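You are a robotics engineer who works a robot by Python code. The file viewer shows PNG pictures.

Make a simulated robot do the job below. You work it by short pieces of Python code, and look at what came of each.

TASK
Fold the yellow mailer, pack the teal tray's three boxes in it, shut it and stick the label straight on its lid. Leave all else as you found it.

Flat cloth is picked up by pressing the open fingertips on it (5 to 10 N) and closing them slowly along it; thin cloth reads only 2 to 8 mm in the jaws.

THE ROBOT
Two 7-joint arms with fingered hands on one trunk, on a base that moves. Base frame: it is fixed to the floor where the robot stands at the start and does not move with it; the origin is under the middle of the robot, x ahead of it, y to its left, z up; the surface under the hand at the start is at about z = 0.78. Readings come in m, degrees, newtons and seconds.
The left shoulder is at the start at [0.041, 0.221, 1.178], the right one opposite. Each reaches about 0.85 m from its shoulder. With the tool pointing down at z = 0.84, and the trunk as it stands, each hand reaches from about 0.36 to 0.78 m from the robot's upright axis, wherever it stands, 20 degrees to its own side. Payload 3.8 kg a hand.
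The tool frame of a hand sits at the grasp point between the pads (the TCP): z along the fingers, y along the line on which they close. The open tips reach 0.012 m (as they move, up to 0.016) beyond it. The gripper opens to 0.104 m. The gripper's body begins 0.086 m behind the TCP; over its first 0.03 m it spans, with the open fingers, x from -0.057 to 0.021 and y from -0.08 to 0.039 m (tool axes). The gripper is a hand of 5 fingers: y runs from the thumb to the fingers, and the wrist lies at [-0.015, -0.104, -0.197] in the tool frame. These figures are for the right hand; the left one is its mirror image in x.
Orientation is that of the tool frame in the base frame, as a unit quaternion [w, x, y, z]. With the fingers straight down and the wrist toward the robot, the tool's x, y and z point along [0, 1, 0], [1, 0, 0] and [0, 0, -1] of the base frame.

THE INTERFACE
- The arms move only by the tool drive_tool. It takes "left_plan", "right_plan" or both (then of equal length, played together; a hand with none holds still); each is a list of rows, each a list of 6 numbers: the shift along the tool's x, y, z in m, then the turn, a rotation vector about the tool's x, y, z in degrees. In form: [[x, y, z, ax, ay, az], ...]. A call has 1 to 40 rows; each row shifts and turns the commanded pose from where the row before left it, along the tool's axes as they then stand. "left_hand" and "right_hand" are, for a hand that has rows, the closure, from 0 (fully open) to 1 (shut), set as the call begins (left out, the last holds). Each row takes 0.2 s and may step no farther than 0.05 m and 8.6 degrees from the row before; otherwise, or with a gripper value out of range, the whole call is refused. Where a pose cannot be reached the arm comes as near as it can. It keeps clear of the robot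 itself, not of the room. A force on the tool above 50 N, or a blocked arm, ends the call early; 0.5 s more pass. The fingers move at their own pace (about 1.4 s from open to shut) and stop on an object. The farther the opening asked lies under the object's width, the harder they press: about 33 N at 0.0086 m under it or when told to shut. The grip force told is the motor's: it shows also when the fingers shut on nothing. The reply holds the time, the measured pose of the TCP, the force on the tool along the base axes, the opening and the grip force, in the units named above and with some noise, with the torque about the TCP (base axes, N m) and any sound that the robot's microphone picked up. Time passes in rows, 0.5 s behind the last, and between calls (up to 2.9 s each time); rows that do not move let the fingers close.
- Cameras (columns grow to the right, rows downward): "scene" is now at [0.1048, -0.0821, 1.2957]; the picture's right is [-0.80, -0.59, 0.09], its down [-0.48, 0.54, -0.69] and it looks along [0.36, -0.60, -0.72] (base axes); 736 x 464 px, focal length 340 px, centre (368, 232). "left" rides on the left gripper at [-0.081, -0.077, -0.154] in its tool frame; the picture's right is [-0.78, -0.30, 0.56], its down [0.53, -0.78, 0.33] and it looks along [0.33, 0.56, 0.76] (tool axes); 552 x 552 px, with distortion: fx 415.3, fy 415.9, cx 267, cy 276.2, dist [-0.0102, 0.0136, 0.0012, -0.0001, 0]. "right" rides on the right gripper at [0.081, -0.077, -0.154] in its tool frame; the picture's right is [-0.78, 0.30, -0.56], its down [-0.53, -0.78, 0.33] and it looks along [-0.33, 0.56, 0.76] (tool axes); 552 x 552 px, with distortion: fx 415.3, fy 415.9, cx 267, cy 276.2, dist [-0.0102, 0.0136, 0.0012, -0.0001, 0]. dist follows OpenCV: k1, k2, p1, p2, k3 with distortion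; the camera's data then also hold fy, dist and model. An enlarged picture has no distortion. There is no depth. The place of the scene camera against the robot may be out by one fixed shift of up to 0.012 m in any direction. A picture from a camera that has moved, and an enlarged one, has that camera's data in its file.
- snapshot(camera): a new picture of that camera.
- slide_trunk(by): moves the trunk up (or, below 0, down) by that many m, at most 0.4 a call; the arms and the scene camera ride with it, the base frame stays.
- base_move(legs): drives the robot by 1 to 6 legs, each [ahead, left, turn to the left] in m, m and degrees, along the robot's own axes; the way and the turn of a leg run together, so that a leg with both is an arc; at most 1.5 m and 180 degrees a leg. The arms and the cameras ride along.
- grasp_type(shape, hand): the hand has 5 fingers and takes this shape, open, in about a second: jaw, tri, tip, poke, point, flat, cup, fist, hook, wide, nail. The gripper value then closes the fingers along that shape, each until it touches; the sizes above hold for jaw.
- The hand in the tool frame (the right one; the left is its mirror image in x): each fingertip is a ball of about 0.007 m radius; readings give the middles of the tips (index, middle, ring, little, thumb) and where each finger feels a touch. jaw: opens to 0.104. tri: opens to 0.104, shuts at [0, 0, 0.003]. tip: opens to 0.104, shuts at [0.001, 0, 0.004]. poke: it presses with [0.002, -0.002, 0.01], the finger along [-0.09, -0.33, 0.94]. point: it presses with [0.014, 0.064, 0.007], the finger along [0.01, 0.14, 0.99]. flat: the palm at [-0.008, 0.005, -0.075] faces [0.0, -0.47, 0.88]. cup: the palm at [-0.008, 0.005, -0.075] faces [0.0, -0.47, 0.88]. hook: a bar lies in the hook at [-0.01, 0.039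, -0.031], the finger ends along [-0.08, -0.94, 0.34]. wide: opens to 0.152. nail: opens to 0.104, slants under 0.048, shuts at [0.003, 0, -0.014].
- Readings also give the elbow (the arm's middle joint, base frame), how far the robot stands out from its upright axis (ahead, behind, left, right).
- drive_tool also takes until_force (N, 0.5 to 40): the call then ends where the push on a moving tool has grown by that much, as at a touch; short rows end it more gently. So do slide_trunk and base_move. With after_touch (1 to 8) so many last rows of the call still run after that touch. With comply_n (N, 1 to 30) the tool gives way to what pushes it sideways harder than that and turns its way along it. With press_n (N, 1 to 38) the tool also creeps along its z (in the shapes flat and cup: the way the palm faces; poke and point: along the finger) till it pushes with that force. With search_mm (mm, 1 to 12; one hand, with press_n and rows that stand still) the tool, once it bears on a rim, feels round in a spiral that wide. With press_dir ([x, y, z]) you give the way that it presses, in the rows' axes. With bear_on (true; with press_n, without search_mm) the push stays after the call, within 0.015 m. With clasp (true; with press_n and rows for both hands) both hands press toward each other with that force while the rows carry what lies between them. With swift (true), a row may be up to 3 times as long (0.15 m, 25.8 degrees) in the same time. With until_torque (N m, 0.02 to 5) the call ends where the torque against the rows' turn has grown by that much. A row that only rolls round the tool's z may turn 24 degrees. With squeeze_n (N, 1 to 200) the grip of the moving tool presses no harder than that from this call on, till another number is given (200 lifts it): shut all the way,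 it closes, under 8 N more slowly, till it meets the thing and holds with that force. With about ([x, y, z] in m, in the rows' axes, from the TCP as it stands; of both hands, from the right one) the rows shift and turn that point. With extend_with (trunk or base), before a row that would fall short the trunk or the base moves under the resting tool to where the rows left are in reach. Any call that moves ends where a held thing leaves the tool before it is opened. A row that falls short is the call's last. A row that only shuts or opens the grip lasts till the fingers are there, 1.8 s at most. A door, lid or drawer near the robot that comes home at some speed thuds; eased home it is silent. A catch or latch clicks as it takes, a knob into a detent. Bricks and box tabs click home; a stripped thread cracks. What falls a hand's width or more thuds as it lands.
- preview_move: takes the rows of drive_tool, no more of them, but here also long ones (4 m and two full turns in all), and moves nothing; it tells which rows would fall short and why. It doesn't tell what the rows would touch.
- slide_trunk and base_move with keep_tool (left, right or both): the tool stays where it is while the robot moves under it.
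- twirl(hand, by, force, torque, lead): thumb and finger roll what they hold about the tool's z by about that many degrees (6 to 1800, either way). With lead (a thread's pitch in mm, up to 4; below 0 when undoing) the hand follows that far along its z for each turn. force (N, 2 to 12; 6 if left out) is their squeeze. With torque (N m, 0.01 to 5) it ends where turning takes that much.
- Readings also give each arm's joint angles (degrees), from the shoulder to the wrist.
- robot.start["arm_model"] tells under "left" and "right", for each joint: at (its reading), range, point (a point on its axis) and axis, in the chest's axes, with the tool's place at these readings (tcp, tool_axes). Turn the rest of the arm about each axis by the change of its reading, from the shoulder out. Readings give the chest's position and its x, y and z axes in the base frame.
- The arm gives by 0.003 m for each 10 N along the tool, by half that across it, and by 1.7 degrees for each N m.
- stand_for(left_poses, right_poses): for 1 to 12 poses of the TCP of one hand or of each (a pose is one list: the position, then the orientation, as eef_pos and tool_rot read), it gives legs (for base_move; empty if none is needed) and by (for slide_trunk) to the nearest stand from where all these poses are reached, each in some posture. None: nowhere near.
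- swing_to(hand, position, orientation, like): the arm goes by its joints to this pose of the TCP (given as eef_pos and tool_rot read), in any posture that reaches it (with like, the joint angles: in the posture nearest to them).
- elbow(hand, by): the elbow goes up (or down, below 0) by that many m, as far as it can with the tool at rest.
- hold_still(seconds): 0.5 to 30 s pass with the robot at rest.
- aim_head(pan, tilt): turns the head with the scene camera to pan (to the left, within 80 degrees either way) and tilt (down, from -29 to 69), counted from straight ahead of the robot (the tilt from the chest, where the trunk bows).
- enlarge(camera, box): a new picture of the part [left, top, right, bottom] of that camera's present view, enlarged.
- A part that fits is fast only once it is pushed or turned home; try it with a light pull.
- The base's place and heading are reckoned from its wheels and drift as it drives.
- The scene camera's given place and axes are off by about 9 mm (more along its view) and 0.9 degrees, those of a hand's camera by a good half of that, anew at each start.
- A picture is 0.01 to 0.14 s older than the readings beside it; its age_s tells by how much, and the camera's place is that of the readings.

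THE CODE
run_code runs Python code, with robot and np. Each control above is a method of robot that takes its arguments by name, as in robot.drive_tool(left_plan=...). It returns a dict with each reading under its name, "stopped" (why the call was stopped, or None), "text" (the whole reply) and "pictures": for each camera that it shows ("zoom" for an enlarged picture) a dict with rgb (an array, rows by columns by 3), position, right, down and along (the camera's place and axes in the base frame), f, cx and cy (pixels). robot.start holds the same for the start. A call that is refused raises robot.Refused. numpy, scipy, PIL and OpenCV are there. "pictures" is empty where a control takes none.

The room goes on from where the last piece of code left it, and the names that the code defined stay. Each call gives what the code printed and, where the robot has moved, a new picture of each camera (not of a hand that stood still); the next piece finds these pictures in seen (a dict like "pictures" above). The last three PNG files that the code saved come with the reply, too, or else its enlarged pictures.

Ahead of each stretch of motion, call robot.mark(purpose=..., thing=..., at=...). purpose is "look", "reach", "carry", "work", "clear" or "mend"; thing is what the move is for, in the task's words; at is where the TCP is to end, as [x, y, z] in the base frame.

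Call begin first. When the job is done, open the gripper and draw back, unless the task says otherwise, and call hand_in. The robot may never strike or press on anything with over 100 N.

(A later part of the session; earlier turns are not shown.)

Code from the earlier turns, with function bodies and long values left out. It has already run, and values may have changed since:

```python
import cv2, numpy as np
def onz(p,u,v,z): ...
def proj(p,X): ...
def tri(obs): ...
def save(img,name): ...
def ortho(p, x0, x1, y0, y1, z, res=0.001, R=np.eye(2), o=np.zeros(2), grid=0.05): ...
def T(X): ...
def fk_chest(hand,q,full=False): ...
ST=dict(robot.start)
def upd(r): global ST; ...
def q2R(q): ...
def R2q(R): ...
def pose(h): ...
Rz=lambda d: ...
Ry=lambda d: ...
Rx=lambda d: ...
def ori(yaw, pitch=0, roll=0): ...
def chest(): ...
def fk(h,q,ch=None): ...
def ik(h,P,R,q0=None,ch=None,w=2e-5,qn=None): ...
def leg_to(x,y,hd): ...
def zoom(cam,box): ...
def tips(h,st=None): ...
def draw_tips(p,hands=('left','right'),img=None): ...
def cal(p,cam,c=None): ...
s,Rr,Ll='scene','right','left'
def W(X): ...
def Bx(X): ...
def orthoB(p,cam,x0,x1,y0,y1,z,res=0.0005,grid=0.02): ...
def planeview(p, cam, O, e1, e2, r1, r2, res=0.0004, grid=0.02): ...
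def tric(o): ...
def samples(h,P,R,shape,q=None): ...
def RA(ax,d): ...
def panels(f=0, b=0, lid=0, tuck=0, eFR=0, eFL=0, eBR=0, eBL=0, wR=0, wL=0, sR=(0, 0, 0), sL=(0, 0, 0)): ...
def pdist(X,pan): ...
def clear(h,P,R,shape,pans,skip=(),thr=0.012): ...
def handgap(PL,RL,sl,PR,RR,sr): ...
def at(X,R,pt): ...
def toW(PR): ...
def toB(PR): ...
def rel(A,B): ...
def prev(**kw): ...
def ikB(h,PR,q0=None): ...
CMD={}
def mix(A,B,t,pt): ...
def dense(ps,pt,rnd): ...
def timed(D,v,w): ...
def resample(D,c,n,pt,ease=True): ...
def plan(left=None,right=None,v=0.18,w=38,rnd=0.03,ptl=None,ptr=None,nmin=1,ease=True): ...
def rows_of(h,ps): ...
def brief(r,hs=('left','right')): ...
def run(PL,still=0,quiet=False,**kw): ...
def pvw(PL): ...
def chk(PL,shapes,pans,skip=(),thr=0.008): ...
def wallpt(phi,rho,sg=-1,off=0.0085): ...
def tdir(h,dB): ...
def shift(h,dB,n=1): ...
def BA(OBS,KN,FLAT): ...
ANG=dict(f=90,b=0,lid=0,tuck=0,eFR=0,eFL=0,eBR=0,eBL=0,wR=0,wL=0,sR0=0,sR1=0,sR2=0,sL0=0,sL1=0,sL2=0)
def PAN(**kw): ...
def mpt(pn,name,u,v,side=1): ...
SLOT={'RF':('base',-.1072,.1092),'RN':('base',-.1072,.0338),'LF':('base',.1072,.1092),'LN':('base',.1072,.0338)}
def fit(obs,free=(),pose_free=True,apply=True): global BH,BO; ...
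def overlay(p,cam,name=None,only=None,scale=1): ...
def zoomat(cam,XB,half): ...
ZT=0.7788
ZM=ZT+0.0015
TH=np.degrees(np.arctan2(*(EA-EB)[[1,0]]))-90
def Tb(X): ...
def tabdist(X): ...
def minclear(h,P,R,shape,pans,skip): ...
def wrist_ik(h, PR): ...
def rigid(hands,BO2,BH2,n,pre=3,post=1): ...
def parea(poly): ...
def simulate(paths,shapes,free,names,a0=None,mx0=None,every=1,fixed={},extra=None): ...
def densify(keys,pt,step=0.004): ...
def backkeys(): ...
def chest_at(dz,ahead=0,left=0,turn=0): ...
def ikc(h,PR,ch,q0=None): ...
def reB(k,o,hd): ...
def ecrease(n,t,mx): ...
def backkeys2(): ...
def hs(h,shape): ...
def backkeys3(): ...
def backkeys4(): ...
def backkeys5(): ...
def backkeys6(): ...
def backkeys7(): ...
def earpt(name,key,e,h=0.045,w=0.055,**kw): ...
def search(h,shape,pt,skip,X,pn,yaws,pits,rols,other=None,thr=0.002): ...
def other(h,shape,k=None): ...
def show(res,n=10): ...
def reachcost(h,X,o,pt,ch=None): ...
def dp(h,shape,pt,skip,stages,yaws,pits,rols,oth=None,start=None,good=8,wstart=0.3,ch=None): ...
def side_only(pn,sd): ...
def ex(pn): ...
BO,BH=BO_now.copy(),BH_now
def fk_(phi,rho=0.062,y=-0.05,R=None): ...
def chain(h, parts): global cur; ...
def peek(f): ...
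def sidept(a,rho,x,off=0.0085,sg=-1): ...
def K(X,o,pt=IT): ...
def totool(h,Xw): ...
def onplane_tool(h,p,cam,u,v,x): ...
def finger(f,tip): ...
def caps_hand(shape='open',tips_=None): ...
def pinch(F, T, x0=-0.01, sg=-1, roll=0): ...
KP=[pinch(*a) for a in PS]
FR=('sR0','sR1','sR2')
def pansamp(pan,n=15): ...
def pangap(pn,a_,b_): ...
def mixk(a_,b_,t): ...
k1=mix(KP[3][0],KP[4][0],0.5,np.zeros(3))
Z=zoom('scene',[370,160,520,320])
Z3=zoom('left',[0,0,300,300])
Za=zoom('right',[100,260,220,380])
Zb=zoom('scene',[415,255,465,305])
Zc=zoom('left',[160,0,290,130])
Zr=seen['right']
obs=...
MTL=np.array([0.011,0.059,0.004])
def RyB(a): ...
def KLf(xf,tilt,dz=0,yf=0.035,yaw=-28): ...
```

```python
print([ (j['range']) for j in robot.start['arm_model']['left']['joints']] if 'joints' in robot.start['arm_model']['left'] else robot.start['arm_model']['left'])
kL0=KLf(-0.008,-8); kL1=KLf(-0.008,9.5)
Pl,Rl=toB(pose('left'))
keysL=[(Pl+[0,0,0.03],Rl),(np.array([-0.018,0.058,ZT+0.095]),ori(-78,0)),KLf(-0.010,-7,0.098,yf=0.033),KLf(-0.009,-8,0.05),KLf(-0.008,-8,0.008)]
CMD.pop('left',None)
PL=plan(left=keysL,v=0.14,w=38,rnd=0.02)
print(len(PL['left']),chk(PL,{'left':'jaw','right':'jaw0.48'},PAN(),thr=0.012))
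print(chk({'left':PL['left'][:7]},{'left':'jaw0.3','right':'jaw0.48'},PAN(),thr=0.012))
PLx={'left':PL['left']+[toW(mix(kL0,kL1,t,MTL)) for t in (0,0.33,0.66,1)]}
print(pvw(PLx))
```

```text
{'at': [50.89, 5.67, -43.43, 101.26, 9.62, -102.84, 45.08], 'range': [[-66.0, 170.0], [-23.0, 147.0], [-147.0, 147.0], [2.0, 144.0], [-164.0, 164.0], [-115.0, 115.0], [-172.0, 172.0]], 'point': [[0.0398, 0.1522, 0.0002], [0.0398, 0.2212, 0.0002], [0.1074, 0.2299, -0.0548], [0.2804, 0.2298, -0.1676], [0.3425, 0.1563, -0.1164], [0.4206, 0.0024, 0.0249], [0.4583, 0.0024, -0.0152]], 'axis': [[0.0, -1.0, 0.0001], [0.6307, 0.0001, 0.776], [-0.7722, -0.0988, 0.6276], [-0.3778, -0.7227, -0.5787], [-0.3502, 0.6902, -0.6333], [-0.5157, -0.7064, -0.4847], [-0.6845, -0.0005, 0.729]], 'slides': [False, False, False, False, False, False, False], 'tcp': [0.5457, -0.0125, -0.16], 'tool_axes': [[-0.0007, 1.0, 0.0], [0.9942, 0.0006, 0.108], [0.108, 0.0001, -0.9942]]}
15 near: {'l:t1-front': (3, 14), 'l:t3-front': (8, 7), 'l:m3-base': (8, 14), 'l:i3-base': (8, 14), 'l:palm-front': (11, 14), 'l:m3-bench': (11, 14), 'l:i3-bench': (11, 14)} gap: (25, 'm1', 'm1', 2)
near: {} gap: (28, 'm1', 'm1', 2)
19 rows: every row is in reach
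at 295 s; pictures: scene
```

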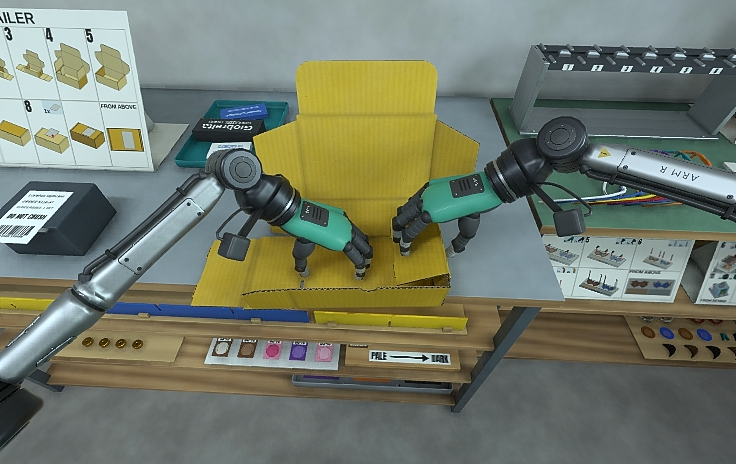

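```python
keysL=[(Pl+[0,0,0.035],Rl),(np.array([-0.018,0.062,ZT+0.105]),ori(-75,0)),KLf(-0.010,-7,0.108,yf=0.035)]
PL=plan(left=keysL,v=0.15,w=40,rnd=0.025)
robot.mark(purpose='mend',thing='yellow mailer: hold the leaning front wall upright so that its ear drops under the inner wall',at=[float(v) for v in toW(kL0)[0]])
r=run(PL)
CMD.pop('left',None)
print(toB(pose('left'))[0]-keysL[-1][0])
PL=plan(left=[KLf(-0.009,-8,0.05),KLf(-0.008,-8,0.005)],v=0.12,w=38,rnd=0.02)
r=run(PL,left_hand=0.0)
```

```text
t=297.7 stop=None
 l tcp[-0.0689  0.0543  0.8845] idx[-0.0334  0.0279  0.8838] thb[-0.1067  0.0759  0.8776] F[-0.2  0.2  0.4] w=0.0735 g=0.1 q=[26, 32, -38, 136, 20, -87, 27]
  >right_touch: [[0.0056, 0.0303, 0.0091], [-0.0103, 0.0334, 0.012], -, -, -]
  >left joints allow a turn about the tool's z of: [230.0, -70.0]
[-0.0016  0.0013 -0.0093]
t=300.2 stop=None
 l tcp[-0.0628  0.0529  0.788 ] idx[-0.0157  0.0211  0.7911] thb[-0.1142  0.0806  0.7785] F[ 0.5 -0.3  0. ] w=0.0983 g=0.1 q=[16, 34, -42, 128, 9, -69, 28]
  >right_touch: [-, [-0.0126, 0.0331, 0.0121], -, -, -]
  >left joints allow a turn about the tool's z of: [230.0, -100.0]
at 300 s; pictures: scene, left
```

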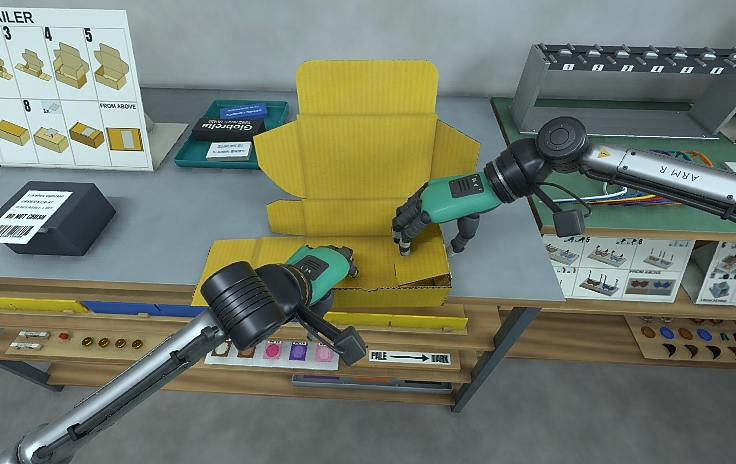

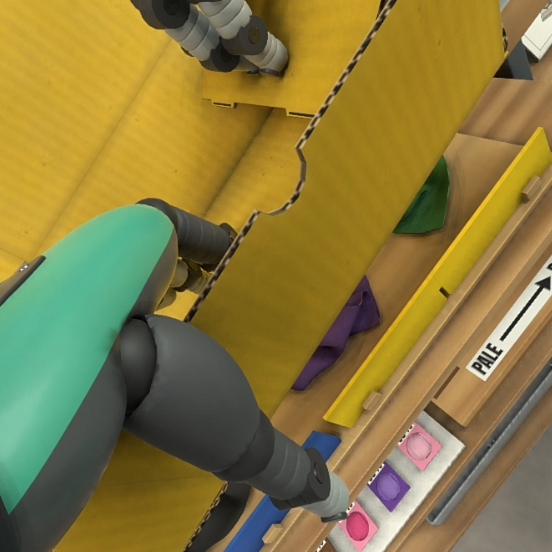

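```python
r=upd(robot.drive_tool(left_plan=[[0,0,0,0,0,0]]*6,press_n=20,press_dir=tdir('left',[0,0,-1]),bear_on=True)); CMD.pop('left',None); brief(ST)
Z=zoom('scene',[230,100,490,330]); overlay(Z,'scene','a.png',scale=1.5)
Z3=robot.snapshot(camera='left')['pictures']['left']; overlay(Z3,'left','c.png',scale=1.5)
Zr=robot.snapshot(camera='right')['pictures']['right']; overlay(Zr,'right','b.png',scale=1.5)
```

```text
t=301.7 stop=None
 l tcp[-0.0639  0.0514  0.7831] idx[-0.0154  0.0188  0.79  ] thb[-0.1147  0.079   0.7707] F[-6.9  2.7 19.1] w=0.1001 g=0.1 q=[14, 35, -43, 127, 5, -64, 29]
 r tcp[-0.0088 -0.0922  0.8449] idx[-0.0145 -0.0584  0.8466] thb[-0.0092 -0.126   0.8361] F[ 2.1  4.2 16.1] w=0.0544 g=0.1 q=[77, 52, -85, 96, -62, 52, 116]
  >left_mean force: [-3.53, 3.15, 13.15]
  >left_still pressing with: 20
  >left_touch: [-, [0.007, 0.0611, 0.0116], -, -, -]
  >right_mean force: [1.95, 3.67, 15.51]
  >right_touch: [[0.0059, 0.0301, 0.0089], [-0.0113, 0.0335, 0.0121], -, -, -]
  >left joints allow a turn about the tool's z of: [230.0, -90.0]
at 302 s; pictures: scene, left, a.png, c.png, b.png
```

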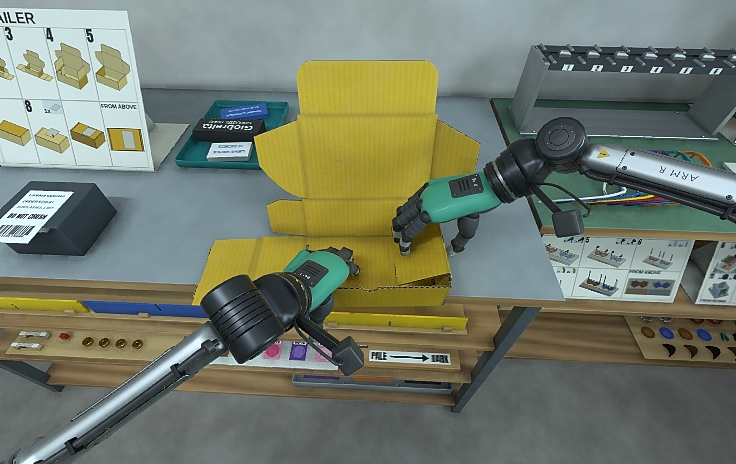

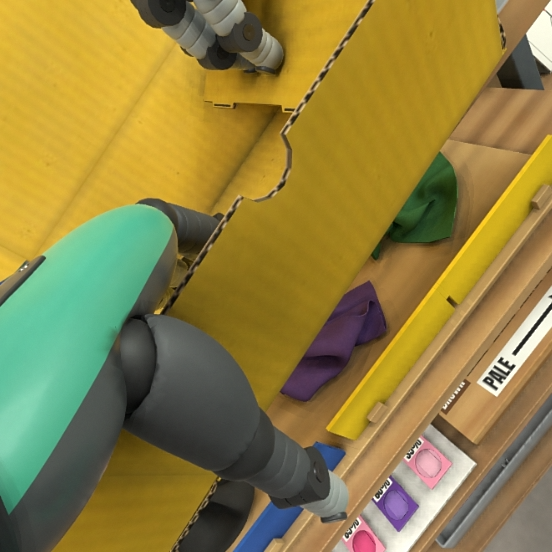

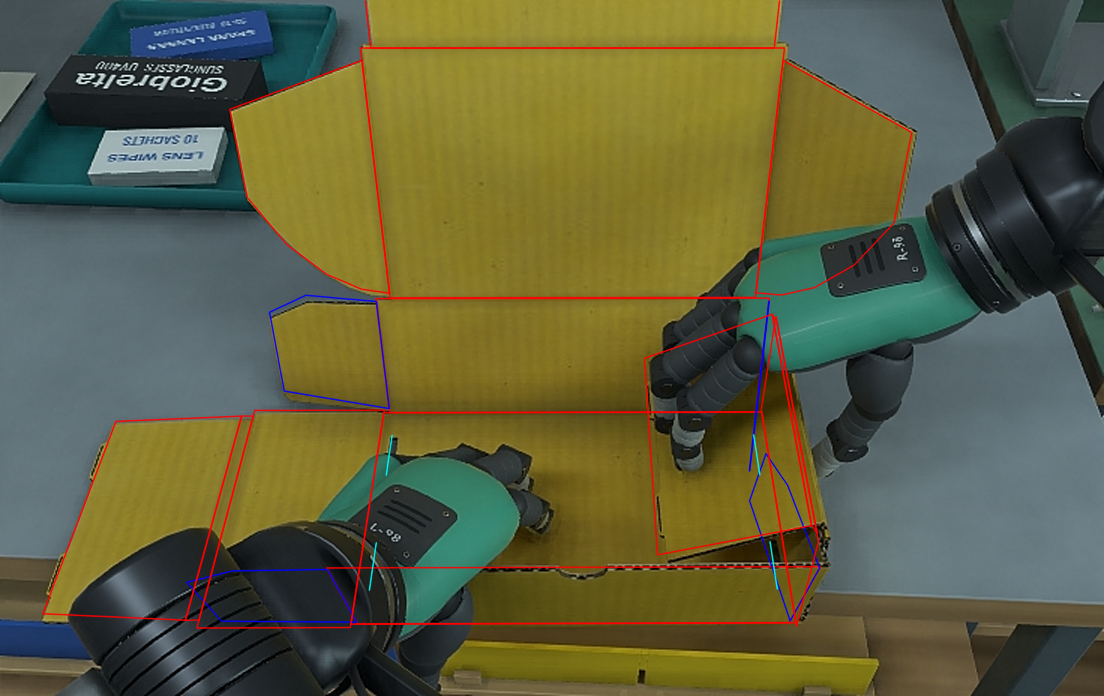

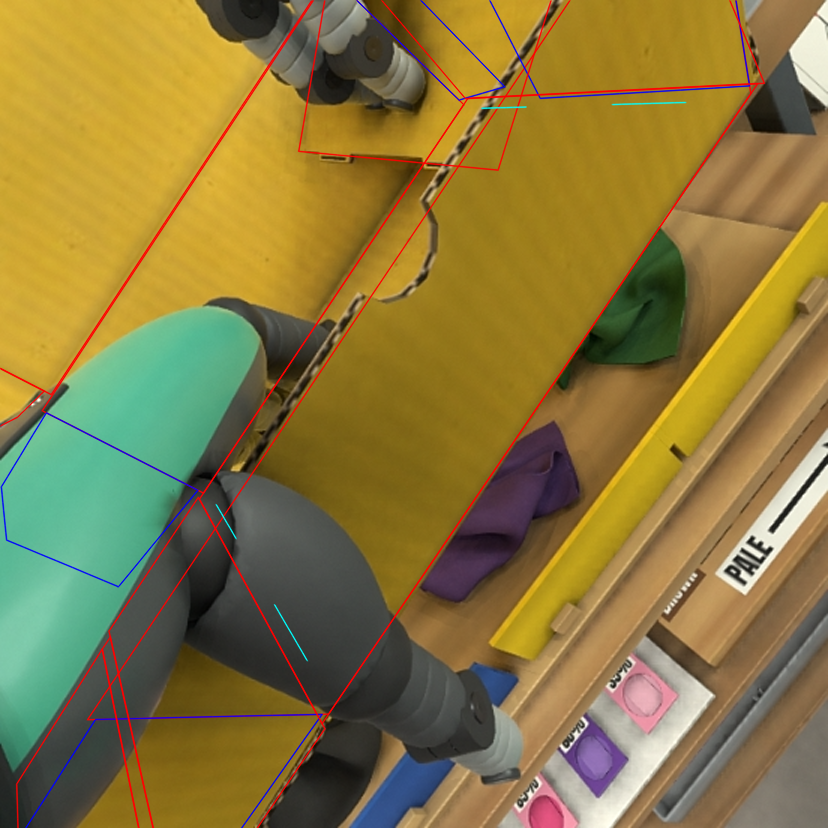

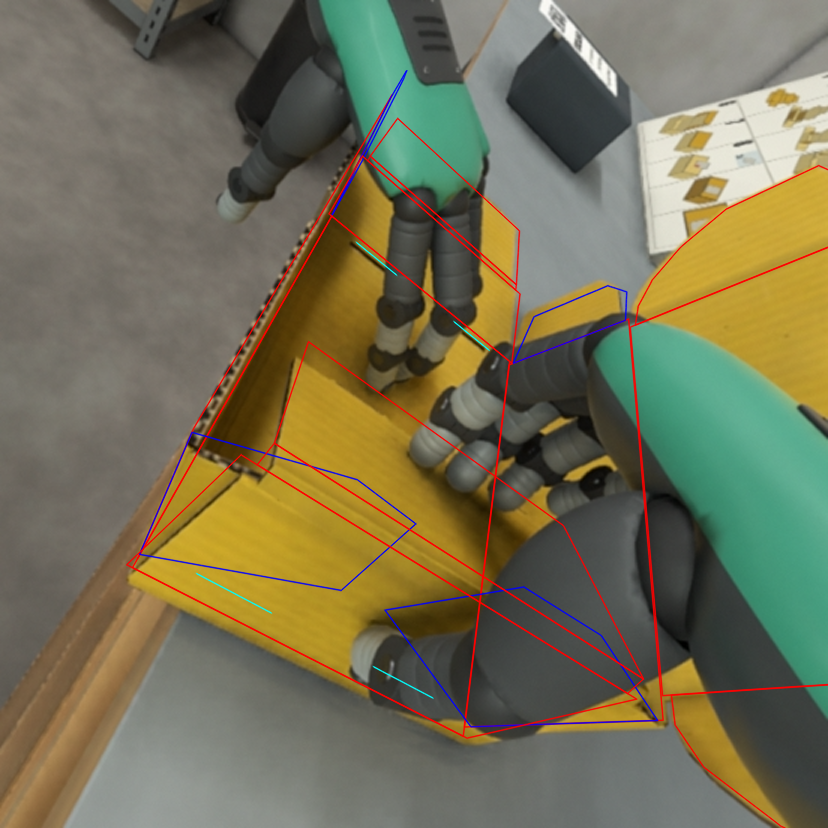

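```python
k_=1.5
obs=[(Z,s,229/k_,110/k_,('wingL',0.11,0.068,1)),(Z,s,917/k_,133/k_,('wingR',0.11,0.068,1)),(Z,s,788/k_,45/k_,('lid',-0.103,0.139,1)),(Z,s,363/k_,46/k_,('lid',0.103,0.139,1)),(Z,s,117/k_,422/k_,('inL',0.065,0.0745,1)),(Z,s,46/k_,617/k_,('inL',-0.065,0.0745,1)),(Z,s,393/k_,455/k_,SLOT['LF']+(1,)),(Z,s,828/k_,567/k_,('front',-0.111,0.0778,0)),(Zr,Rr,371/k_,258/k_,SLOT['LN']+(1,)),(Zr,Rr,130/k_,578/k_,('outR',-0.0735,0,-1)),(Z,s,256/k_,412/k_,('outL',0.0735,0.0785,1))]
fit(obs,free=('f','b'))
TT=np.array([0,-0.0413,0.0025])
def KT(T,o): return at([T[0],T[1],ZM+T[2]],ori(*o),TT)
OUT=[((-0.012,-0.127,0.058),(90,38,0)),((-0.020,-0.128,0.066),(45,40,18)),((-0.026,-0.129,0.066),(-6,32,46)),((0.0,-0.128,0.060),(-5,6,62)),((0.022,-0.128,0.058),(0,3,64)),((0.025,-0.127,0.057),(19,3,64))]
PUSH=[((0.003,-0.127,0.057),(19,3,64))]
BACK=[((0.008,-0.128,0.057),(0,3,64)),((-0.043,-0.128,0.060),(-4,12,60)),((-0.050,-0.128,0.066),(12,36,38)),((-0.040,-0.127,0.062),(55,42,12)),((-0.031,-0.126,0.054),(88,31,0))]
def rep(keys,pn,h='right',shape='jaw0.36',pt=TT,thr=0.008):
    path=densify(keys,pt); return chk({h:[toW(k) for k in path]},{'right':shape,'left':'jaw'} if h=='right' else {'left':shape,'right':'jaw'},pn,thr=thr),len(path)
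base_=dict(sR0=88,sR1=42,sR2=40,eFR=88,eBR=88,f=89)
print(rep([KT(*k) for k in OUT],PAN(**base_)))
for b_ in (88,90,92): print(b_,clear('right',*KT(*PUSH[0]),'jaw0.36',PAN(b=b_,**base_)))
print(rep([KT(*k) for k in BACK],PAN(b=87,**base_)))
q=None
for k in OUT+PUSH+BACK:
    q,e,ea=ikB('right',KT(*k),q); print(k,q,e,ea)
```

```text
moved [-0.1 -2.8] turn 0.55 {'f': 78.4, 'b': 74.8} res mm [1.3 1.8 1.1 1.6 0.4 0.4 0.6 0.1 1.7 2.8 0.9]
("near: {'r:t3-outR': (1, 0), 'r:i2-wingR': (1, 40), 'r:i3-back': (2, 58), 'r:i3-wingR': (3, 41), 'r:i3-earBR': (4, 54), 'r:i3-lid': (4, 58), 'r:t3-earFR': (5, 0), 'r:m3-inR': (5, 0), 'r:t3-earBR': (5, 54), 'r:i3-inR': (6, 0), 'r:l2-wingR': (6, 21), 'r:i3-outR': (6, 43), 'r:t3-stripR': (7, 14), 'r:i3-stripR': (7, 42), 'r:i2-back': (7, 59), 'r:l3-wingR': (8, 21), 'r:r2-wingR': (8, 26), 'r:m2-wingR': (8, 35), 'r:i2-earBR': (8, 59)} gap: (89, 'palm', 'i3', 0)", 60)
88 {'i3-back': -4, 'm3-back': 0, 't3-outR': 1, 'i2-back': 3, 'm3-earBR': 3, 'i3-earBR': 3, 'i2-earBR': 3, 'i3-lid': 3, 't3-earBR': 5, 'i2-lid': 5, 'r3-outR': 5, 'i2-outR': 5, 'r3-back': 6, 'r3-earBR': 6, 'i3-wingR': 6, 'i2-wingR': 6, 'm3-outR': 6, 't3-earFR': 7, 'i3-outR': 7, 'm2-back': 10, 'm2-earBR': 10, 'i2-stripR': 10, 'm2-outR': 11, 'i2-inR': 11}
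90 {'i3-back': -2, 'm3-back': 1, 't3-outR': 1, 'm3-earBR': 4, 'i3-earBR': 5, 't3-earBR': 5, 'i3-lid': 5, 'r3-outR': 5, 'i2-outR': 5, 'i2-back': 6, 'i2-earBR': 6, 'm3-outR': 6, 't3-earFR': 7, 'r3-back': 7, 'r3-earBR': 7, 'i2-lid': 7, 'i3-wingR': 7, 'i3-outR': 7, 'i2-wingR': 8, 'i2-stripR': 10, 'm2-outR': 11, 'i2-inR': 11}
92 {'i3-back': 0, 't3-outR': 1, 'm3-back': 3, 'm3-earBR': 5, 't3-earBR': 5, 'r3-outR': 5, 'i2-outR': 5, 'i3-lid': 6, 'm3-outR': 6, 't3-earFR': 7, 'i3-earBR': 7, 'i3-outR': 7, 'r3-back': 8, 'i2-back': 8, 'r3-earBR': 8, 'i2-earBR': 8, 'i3-wingR': 9, 'i2-lid': 10, 'i2-stripR': 10, 'i2-wingR': 11, 'm2-outR': 11, 'i2-inR': 11}
("near: {'r:i3-inR': (-8, 52), 'r:m3-inR': (-8, 52), 'r:r3-inR': (-4, 52), 'r:t3-outR': (0, 50), 'r:i3-outR': (1, 3), 'r:m1-wingR': (1, 21), 'r:i3-stripR': (2, 6), 'r:l2-wingR': (2, 30), 'r:m2-wingR': (3, 20), 'r:l1-wingR': (3, 32), 'r:i2-wingR': (4, 8), 'r:t3-earFR': (4, 51), 'r:r2-wingR': (5, 23), 'r:l3-wingR': (5, 30), 'r:t3-earBR': (6, 0), 'r:i3-back': (6, 3), 'r:i3-earBR': (6, 3), 'r:i3-wingR': (6, 7), 'r:r1-wingR': (6, 27), 'r:m2-inR': (6, 52), 'r:m3-outR': (7, 18), 'r:m3-stripR': (7, 18), 'r:m3-wingR': (7, 19), 'r:r3-wingR': (7, 23), 'r:t3-stripR': (7, 25), 'r:i2-inR': (7, 52), 'r:i1-wingR': (8, 16)} gap: (76, 'palm', 'i3', 52)", 53)
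((-0.012, -0.127, 0.058), (90, 38, 0)) [ 58.  53. -67.  86. -33.  59.  85.] 0.0 0.0
((-0.02, -0.128, 0.066), (45, 40, 18)) [ 45.  66. -62. 106. -19.  22.  92.] 0.0 0.0
((-0.026, -0.129, 0.066), (-6, 32, 46)) [  3.  56. -25. 119. -19.  -7. 103.] 0.0 0.0
((0.0, -0.128, 0.06), (-5, 6, 62)) [ 46.  64. -68. 102. -10.   7. 139.] 0.0 0.0
((0.022, -0.128, 0.058), (0, 3, 64)) [ 56.  59. -76.  91. -13.  17. 147.] 0.0 0.0
((0.025, -0.127, 0.057), (19, 3, 64)) [ 65.  49. -81.  72. -20.  43. 149.] 0.0 0.0
((0.003, -0.127, 0.057), (19, 3, 64)) [ 63.  53. -81.  79. -20.  40. 148.] 0.0 0.0
((0.008, -0.128, 0.057), (0, 3, 64)) [ 53.  61. -74.  94. -14.  16. 146.] 0.0 0.0
((-0.043, -0.128, 0.06), (-4, 12, 60)) [ 22.  66. -45. 111. -16.   5. 133.] 0.0 0.0
((-0.05, -0.128, 0.066), (12, 36, 38)) [  6.  62. -28. 118. -31.   5. 112.] 0.0 0.0
((-0.04, -0.127, 0.062), (55, 42, 12)) [ 22.  59. -36. 108. -43.  33. 103.] 0.0 0.0
((-0.031, -0.126, 0.054), (88, 31, 0)) [ 42.  51. -46.  95. -56.  60. 102.] 0.0 0.0
at 302 s; pictures: none, as the robot has not moved
```

```python
TT=np.array([0,-0.035,0.0027])
OUT=[((-0.012,-0.127,0.062),(88,38,0)),((-0.022,-0.128,0.068),(45,44,18)),((-0.028,-0.129,0.068),(-6,36,46)),((-0.018,-0.129,0.058),(-8,6,62)),((0.034,-0.129,0.056),(-3,2,66)),((0.037,-0.127,0.055),(22,2,66))]
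PUSH=[((0.016,-0.127,0.055),(22,2,66))]
BACK=[((0.022,-0.129,0.055),(-5,2,66)),((-0.046,-0.129,0.056),(-6,4,63)),((-0.055,-0.128,0.068),(4,38,42)),((-0.047,-0.127,0.067),(50,45,14)),((-0.034,-0.1265,0.060),(85,32,0))]
ROLL=[((-0.031,-0.1255,0.052),(90,14,0)),((-0.031,-0.1255,0.049),(90,8,0))]
S48='jaw0.48'
print(rep([KT(*k) for k in OUT],PAN(**base_),shape=S48,pt=TT))
for b_ in (88,90,92): print(b_,clear('right',*KT(*PUSH[0]),S48,PAN(b=b_,**base_),thr=0.006))
print(rep([KT(*k) for k in BACK],PAN(b=87,**base_),shape=S48,pt=TT))
for k in ROLL: print(clear('right',*KT(*k),S48,PAN(b=87,f=89,sR0=90,sR1=60,sR2=58)))
kP=[KT(*k) for k in OUT+PUSH+BACK+ROLL]
PP=plan(right=kP,ptr=TT,v=0.2,w=42,rnd=0.006)
print(len(PP['right']))
```

```text
("near: {'r:t3-outR': (1, 0), 'r:i3-back': (2, 67), 'r:m3-inR': (4, 0), 'r:i3-inR': (4, 0), 'r:i3-earBR': (4, 64), 'r:t3-earFR': (5, 0), 'r:t3-earBR': (5, 68), 'r:t3-stripR': (6, 11), 'r:i3-lid': (6, 68), 'r:i3-outR': (7, 49), 'r:r3-inR': (8, 0)} gap: (98, 'palm', 'i3', 0)", 69)
88 {'i3-back': -4, 'm3-back': 0, 'm3-earBR': 2, 't3-outR': 2, 'i3-earBR': 4, 'i2-back': 5, 't3-earBR': 5, 'r3-outR': 5, 'r3-back': 6, 'r3-earBR': 6, 'i2-earBR': 6, 'm3-outR': 6}
90 {'i3-back': -2, 'm3-back': 1, 't3-outR': 2, 'm3-earBR': 4, 'i3-earBR': 5, 't3-earBR': 5, 'r3-outR': 5, 'm3-outR': 6}
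92 {'i3-back': 0, 't3-outR': 2, 'm3-back': 3, 'm3-earBR': 5, 't3-earBR': 5, 'r3-outR': 5, 'm3-outR': 6}
("near: {'r:i3-inR': (-5, 61), 'r:m3-inR': (-5, 61), 'r:r3-inR': (-1, 61), 'r:t3-outR': (1, 43), 'r:i3-outR': (4, 23), 'r:i3-stripR': (4, 23), 'r:t3-earFR': (5, 56), 'r:t3-stripR': (6, 33), 'r:t3-earBR': (7, 0)} gap: (87, 'palm', 'i3', 61)", 62)
{'t3-outR': 2, 'm3-inR': 2, 'i3-inR': 2, 'r3-inR': 6, 't2-outR': 7, 't2-stripR': 8, 't3-stripR': 10}
{'m3-inR': -6, 'i3-inR': -6, 'r3-inR': -2, 't3-outR': 2, 't2-outR': 5, 't2-stripR': 6, 't1-outR': 8, 't1-stripR': 8, 'm2-inR': 8, 'i2-inR': 8, 't3-stripR': 10, 'l3-inR': 10, 't1-inR': 11, 'r2-inR': 12, 't2-inR': 12}
42
at 302 s; pictures: none, as the robot has not moved
```

```python
Pl,Rl=toB(pose('left')); piv=np.array([0.008,0.061,0.008]); Xp=Pl+Rl@piv
for t in (0,8,12,14,16,18,20):
    R_=RyB(t)@Rl; k=at(Xp,R_,piv)
    print(t,[clear('left',*k,'jaw',{'front':PAN(f=f)['front']},thr=0.03).get('t1-front') for f in (80,85,90)])
robot.mark(purpose='mend',thing='yellow mailer: ease off the right inner wall and set the front and back walls upright',at=[float(v) for v in toW(KT(*PUSH[0]))[0]])
r=run(plan(right=[KT(*OUT[0])],ptr=TT,v=0.1,w=35))
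```

```text
0 [3, 10, 16]
8 [-5, 2, 8]
12 [-8, -2, 5]
14 [-9, -3, 3]
16 [-10, -5, 2]
18 [-12, -6, 0]
20 [-13, -7, -1]
t=304.3 stop=None
 r tcp[-0.0116 -0.1032  0.8641] idx[-0.0163 -0.0739  0.8814] thb[-0.0134 -0.1292  0.8406] F[-1.5 -0.2  1. ] w=0.0539 g=0.1 q=[59, 56, -69, 89, -31, 56, 85]
  >left_still pressing with: 20
  >left_touch: [[-0.0059, 0.0541, 0.0081], [0.0064, 0.0634, 0.011], -, -, -]
  >right_touch: [-, -, -, -, [0.0, -0.0291, 0.0068]]
  >right joints allow a turn about the tool's z of: [50.0, -290.0]
at 304 s; pictures: scene, right, left
```

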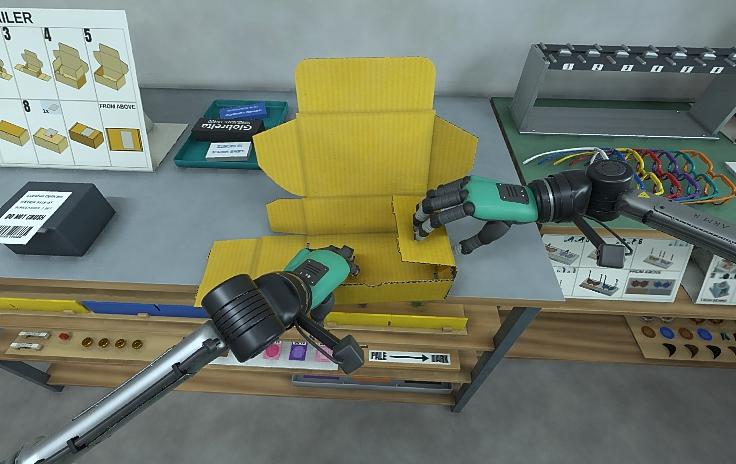

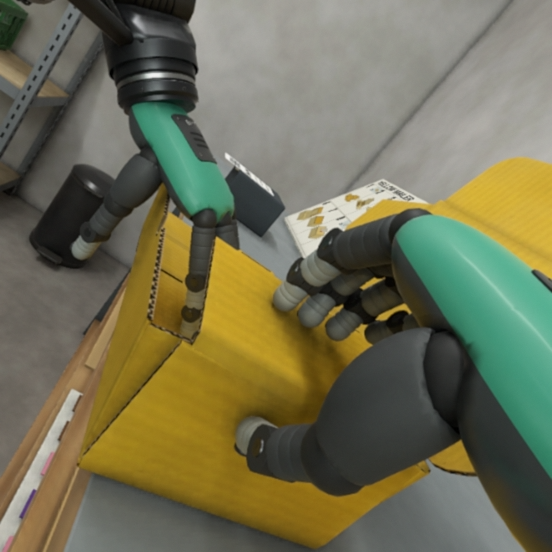

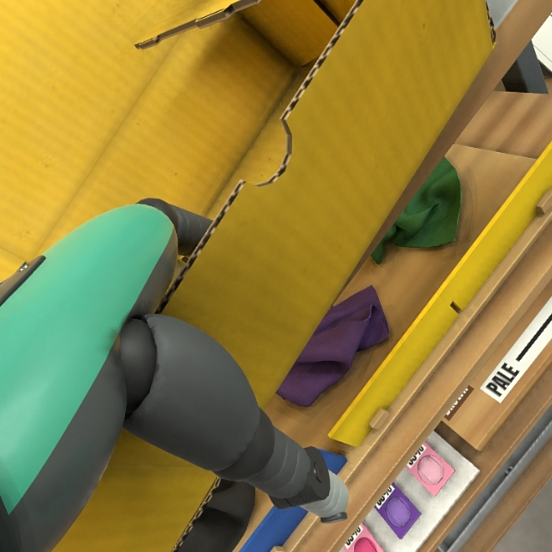

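```python
Z=zoom('scene',[190,50,500,330]); save(cv2.resize(Z['rgb'],None,fx=1.5,fy=1.5,interpolation=cv2.INTER_CUBIC),'a.png') if 'cv2' in globals() else overlay(Z,'scene','a.png',scale=1.5)
Z2=zoom('scene',[370,180,490,310]); save(Z2['rgb'],'b.png')
print(ST['left_ft_force'],ST['left_wrist_torque'])
```

```text
[2.5, -1.2, 19.1] [-0.81, -0.89, 0.02]
at 304 s; pictures: a.png, b.png
```

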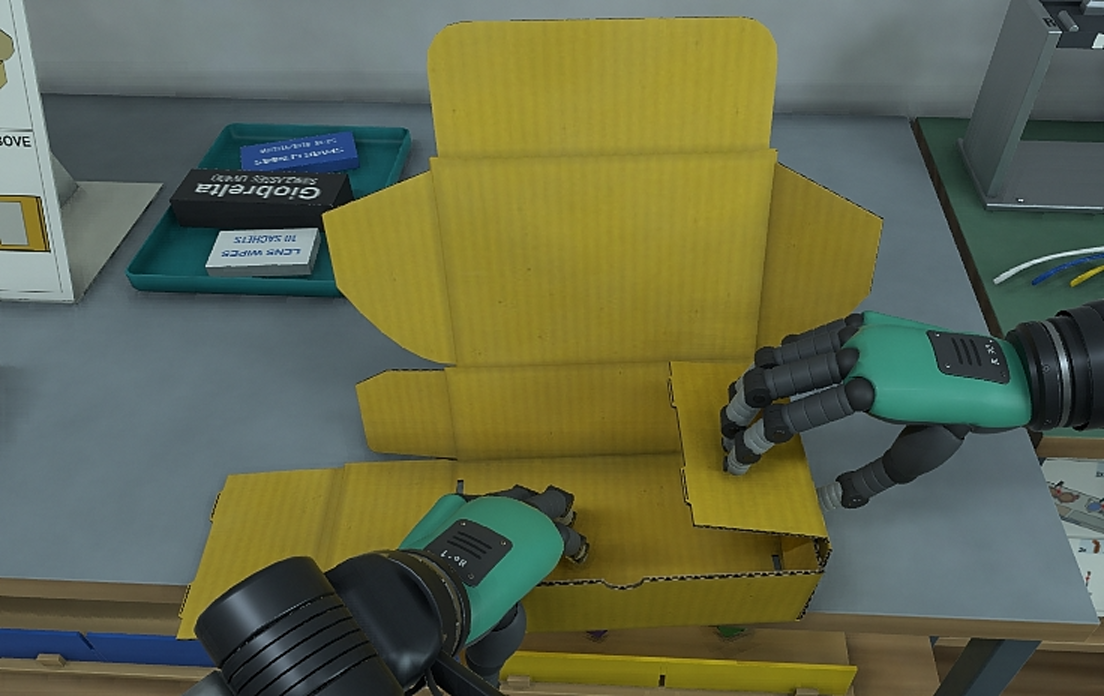

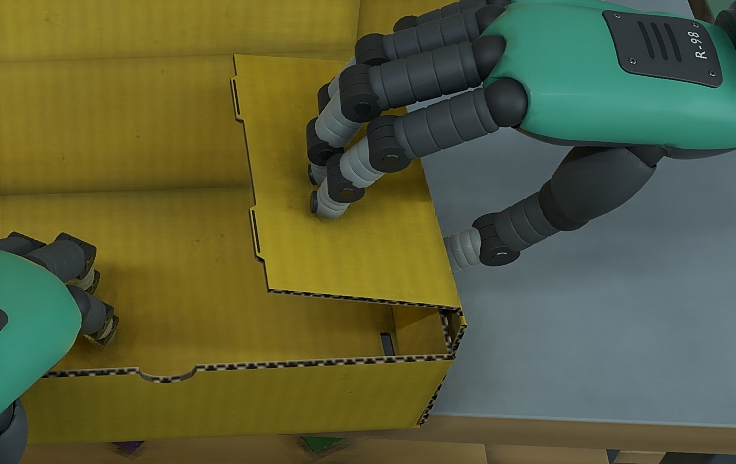

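```python
ANG.update(sR0=85,sR1=40,sR2=40,eFR=88,eBR=88)
Zr=seen['right']
obs=[(Z,s,323/k_,213/k_,('wingL',0.11,0.068,1)),(Z,s,883/k_,219/k_,('wingR',0.11,0.068,1)),(Z,s,777/k_,150/k_,('lid',-0.103,0.139,1)),(Z,s,430/k_,158/k_,('lid',0.103,0.139,1)),(Z,s,229/k_,476/k_,('inL',0.065,0.0745,1)),(Z,s,177/k_,637/k_,('inL',-0.065,0.0745,1)),(Z,s,345/k_,464/k_,('outL',0.0735,0.0785,1)),(Z2,s,453,357,('front',-0.111,0.0778,0)),(Z2,s,419,426,('outR',-0.0735,0,0)),(Zr,Rr,80,467,('outR',-0.0735,0,-1)),(Zr,Rr,316,548,('outR',0.0735,0,-1)),(Z2,s,466,324,('outR',-0.0735,0.0785,0)),(Zr,Rr,181,340,('outR',-0.0735,0.0785,0)),(Z2,s,268,291,('inR',-0.065,0.0745,0)),(Z2,s,233,55,('inR',0.065,0.0745,-1)),(Z2,s,168,374,('front',0,0.0778,0))][:-1]
fit(obs,free=('f','b','sR0','sR1','sR2'))
print(Tb(W(np.array([[0,0,ZT]]))),BH-TH, Bx(pose('left')[0]+pose('left')[1]@piv))
```

```text
moved [ 7.5 -3.2] turn 2.17 {'f': 79.0, 'b': 74.4, 'sR0': 87.2, 'sR1': 50.8, 'sR2': 31.9} res mm [1.2 2.5 1.4 1.6 0.5 1.1 1.4 0.1 1.2 2.6 2.9 0.8 0.7 0.6 0.6]
[[ 0.0524 -0.6129  0.7788]] 5.740367650698861 [-0.0064  0.0344  0.7861]
at 304 s; pictures: none, as the robot has not moved
```

```python
Pl,Rl=toB(pose('left')); Xp=Pl+Rl@piv
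for t in (0,8,12,14,16,18,20):
    R_=RyB(t)@Rl; k=at(Xp,R_,piv)
    print(t,[clear('left',*k,'jaw',{'front':PAN(f=f)['front']},thr=0.03).get('t1-front') for f in (80,85,90)])
ax=Rl.T@np.array([0,1,0.]); n=4; tot=15
rows=[[0,0,0,*map(float,ax*tot/n)]]*n+[[0]*6]
dn=(RyB(tot/2)@Rl).T@np.array([0,0,-1.])
r=upd(robot.drive_tool(left_plan=rows,about=[float(v) for v in piv],press_n=20,press_dir=[float(v) for v in dn],bear_on=True)); CMD.pop('left',None); brief(ST)
Z2=zoom('scene',[340,180,490,310]); overlay(Z2,'scene','b.png')
```

```text
0 [3, 10, 16]
8 [-5, 1, 8]
12 [-8, -2, 4]
14 [-10, -4, 3]
16 [-11, -5, 1]
18 [-12, -6, 0]
20 [-13, -8, -2]
t=305.9 stop=None
 l tcp[-0.0604  0.058   0.7971] idx[-0.0217  0.0293  0.7911] thb[-0.1121  0.0865  0.7967] F[ 2.1  0.  25.8] w=0.0954 g=0.1 q=[23, 31, -39, 122, 23, -77, 25]
 r tcp[-0.0234 -0.0983  0.8646] idx[-0.0271 -0.0689  0.8819] thb[-0.026  -0.1241  0.8415] F[ 0.4 -0.6  0.5] w=0.0541 g=0.0 q=[59, 56, -69, 89, -31, 56, 85]
  >left_still pressing with: 20
  >left_touch: [-, [0.0141, 0.0624, 0.011], -, -, -]
  >right_touch: [-, [-0.0074, 0.034, 0.0124], -, -, -]
  >left joints allow a turn about the tool's z of: [210.0, -80.0]
at 306 s; pictures: scene, left, b.png
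```

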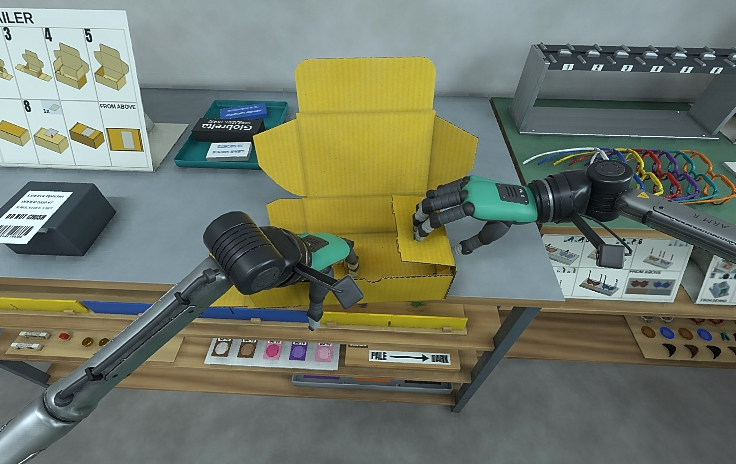

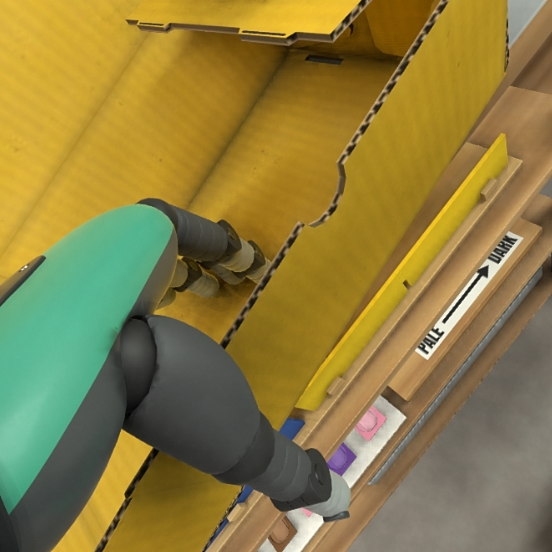

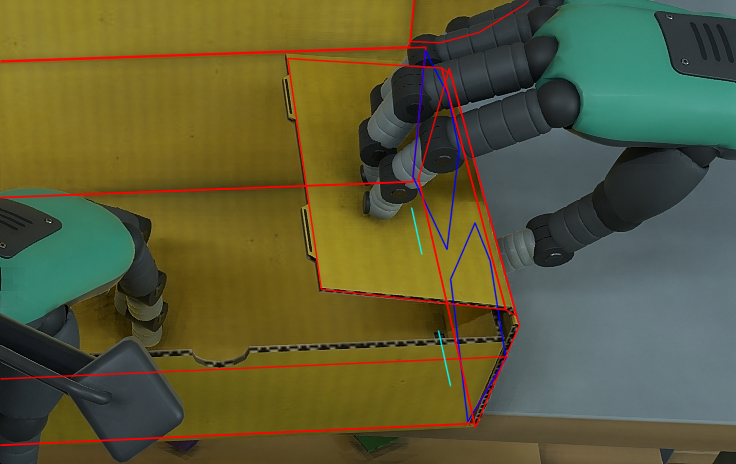

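```python
fit([(Z2,s,505,338,('front',-0.111,0.0778,0))],free=('f',),pose_free=False)
Pl,Rl=toB(pose('left')); ax=Rl.T@np.array([0,1,0.]); tot=min(6,(89-ANG['f'])*1.35)
rows=[[0,0,0,*map(float,ax*tot/2)]]*2
dn=(RyB(tot/2)@Rl).T@np.array([0,0,-1.])
r=upd(robot.drive_tool(left_plan=rows,about=[float(v) for v in piv],press_n=24,press_dir=[float(v) for v in dn],bear_on=True)); CMD.pop('left',None); brief(ST)
Z2=zoom('scene',[340,180,490,310]); overlay(Z2,'scene','b.png')
kP=[KT(*k) for k in OUT[1:]+PUSH]
PP=plan(right=kP,ptr=TT,v=0.15,w=40,rnd=0.006)
print(len(PP['right']),pvw(PP))
```

```text
moved [-0. -0.] turn 0.00 {'f': 84.7} res mm [0.9]
t=307.0 stop=None
 l tcp[-0.0561  0.0575  0.803 ] idx[-0.0097  0.0227  0.7943] thb[-0.1074  0.0867  0.8076] F[ 3.9 -0.8 28.4] w=0.0989 g=0.1 q=[26, 29, -38, 119, 30, -82, 24]
 r tcp[-0.0234 -0.0989  0.8646] idx[-0.0271 -0.0694  0.8819] thb[-0.0254 -0.125   0.8407] F[-0.4 -1.3  0.8] w=0.0547 g=0.1 q=[59, 56, -69, 89, -31, 56, 85]
  >left_still pressing with: 24
  >left_touch: [-, [0.0152, 0.0597, 0.0122], -, -, -]
  >right_touch: [-, -, -, -, [0.0, -0.03, 0.0064]]
  >left joints allow a turn about the tool's z of: [200.0, -60.0]
20 20 rows: every row is in reach
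at 307 s; pictures: scene, left, b.png
```

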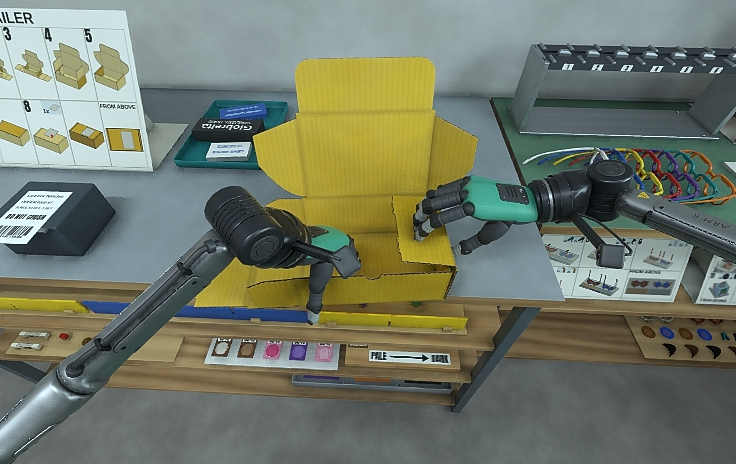

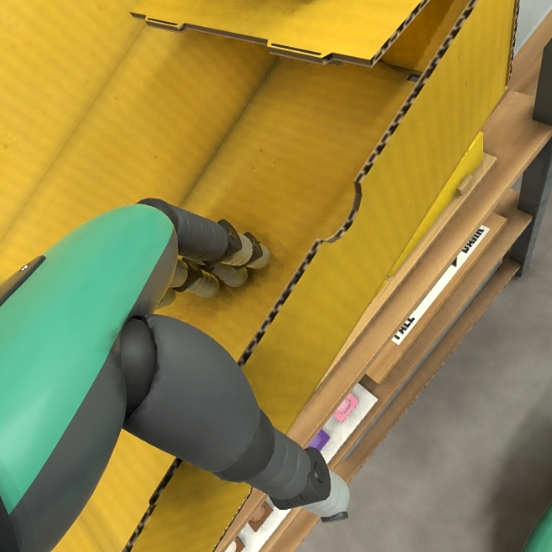

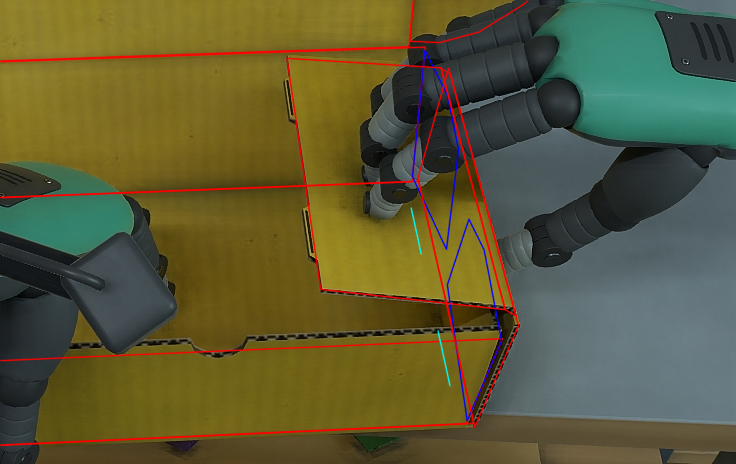

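```python
ANG['f']=88
PP=plan(right=[KT(*k) for k in OUT[1:]],ptr=TT,v=0.15,w=40,rnd=0.006)
r=run(PP)
Z2=zoom('scene',[370,150,520,310]); overlay(Z2,'scene','b.png')
```

```text
t=311.4 stop=None
 r tcp[ 0.0686 -0.1166  0.836 ] idx[ 0.0973 -0.0984  0.8409] thb[ 0.0349 -0.1274  0.8337] F[ 0.4 -1.5 -1.2] w=0.0545 g=0.1 q=[84, 40, -114, 58, 11, 53, 134]
  >left_still pressing with: 24
  >left_touch: [-, [0.0148, 0.0612, 0.0102], -, -, -]
  >right_touch: [-, -, -, -, [0.0028, -0.0354, 0.0097]]
  >right joints allow a turn about the tool's z of: [30.0, -30.0]
at 312 s; pictures: scene, right, b.png
```

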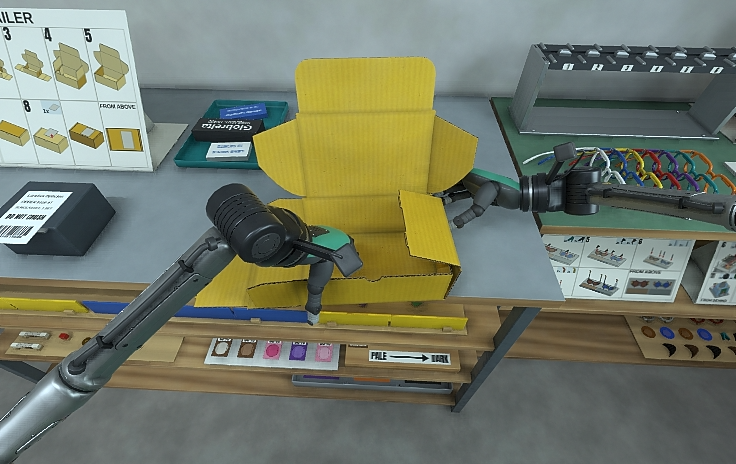

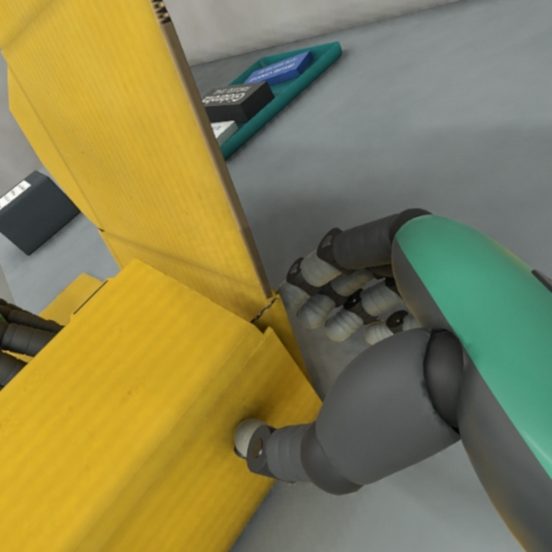

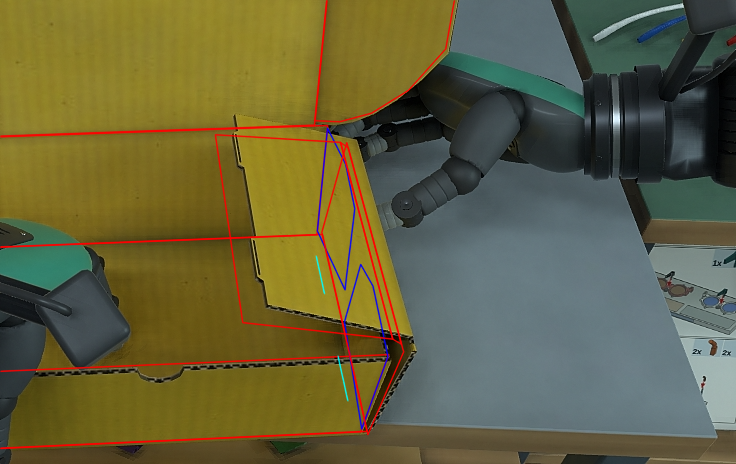

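```python
PUSH=[((0.0175,-0.1245,0.055),(20,2,66))]
BACK=[((0.022,-0.127,0.055),(-5,2,66)),((-0.046,-0.127,0.056),(-7,4,63)),((-0.055,-0.1265,0.068),(3,39,42)),((-0.047,-0.1255,0.068),(50,47,14)),((-0.034,-0.125,0.060),(85,33,0))]
ROLL=[((-0.031,-0.1245,0.052),(90,16,0)),((-0.031,-0.1245,0.049),(90,8,0))]
P1=plan(right=[KT(*PUSH[0])],ptr=TT,v=0.04,w=20)['right']
Pall=chain('right',[([KT(*PUSH[0])],dict(ptr=TT,v=0.04,w=20)),([KT(*k) for k in BACK+ROLL],dict(ptr=TT,v=0.2,w=41,rnd=0.006))])
n1=len(P1); Pall=Pall[:n1]+[Pall[n1-1]]*2+Pall[n1:]
print(n1,len(Pall)); txt=pvw({'right':Pall}); print(txt)
if 'every row is in reach' in txt:
    robot.mark(purpose='work',thing='yellow mailer: back wall upright, then roll the right inner wall down over the ears',at=[float(v) for v in Pall[-1][0]])
    r=run({'right':Pall})
    Z2=zoom('scene',[370,150,520,310]); save(Z2['rgb'],'b.png')
```

```text
5 30
30 rows: every row is in reach
t=320.1 stop=None
 r tcp[-0.0319 -0.0913  0.835 ] idx[-0.0376 -0.0574  0.8356] thb[-0.0321 -0.1259  0.8273] F[-0.5  0.5  0. ] w=0.0537 g=0.2 q=[79, 52, -88, 96, -62, 53, 114]
  >left_still pressing with: 24
  >left_touch: [-, [0.0145, 0.0621, 0.011], -, -, -]
  >right_touch: [[0.0058, 0.0301, 0.0081], [-0.013, 0.0323, 0.0107], -, -, [0.0006, -0.0286, 0.003]]
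  >right joints allow a turn about the tool's z of: [30.0, -310.0]
at 320 s; pictures: scene, right, b.png
```

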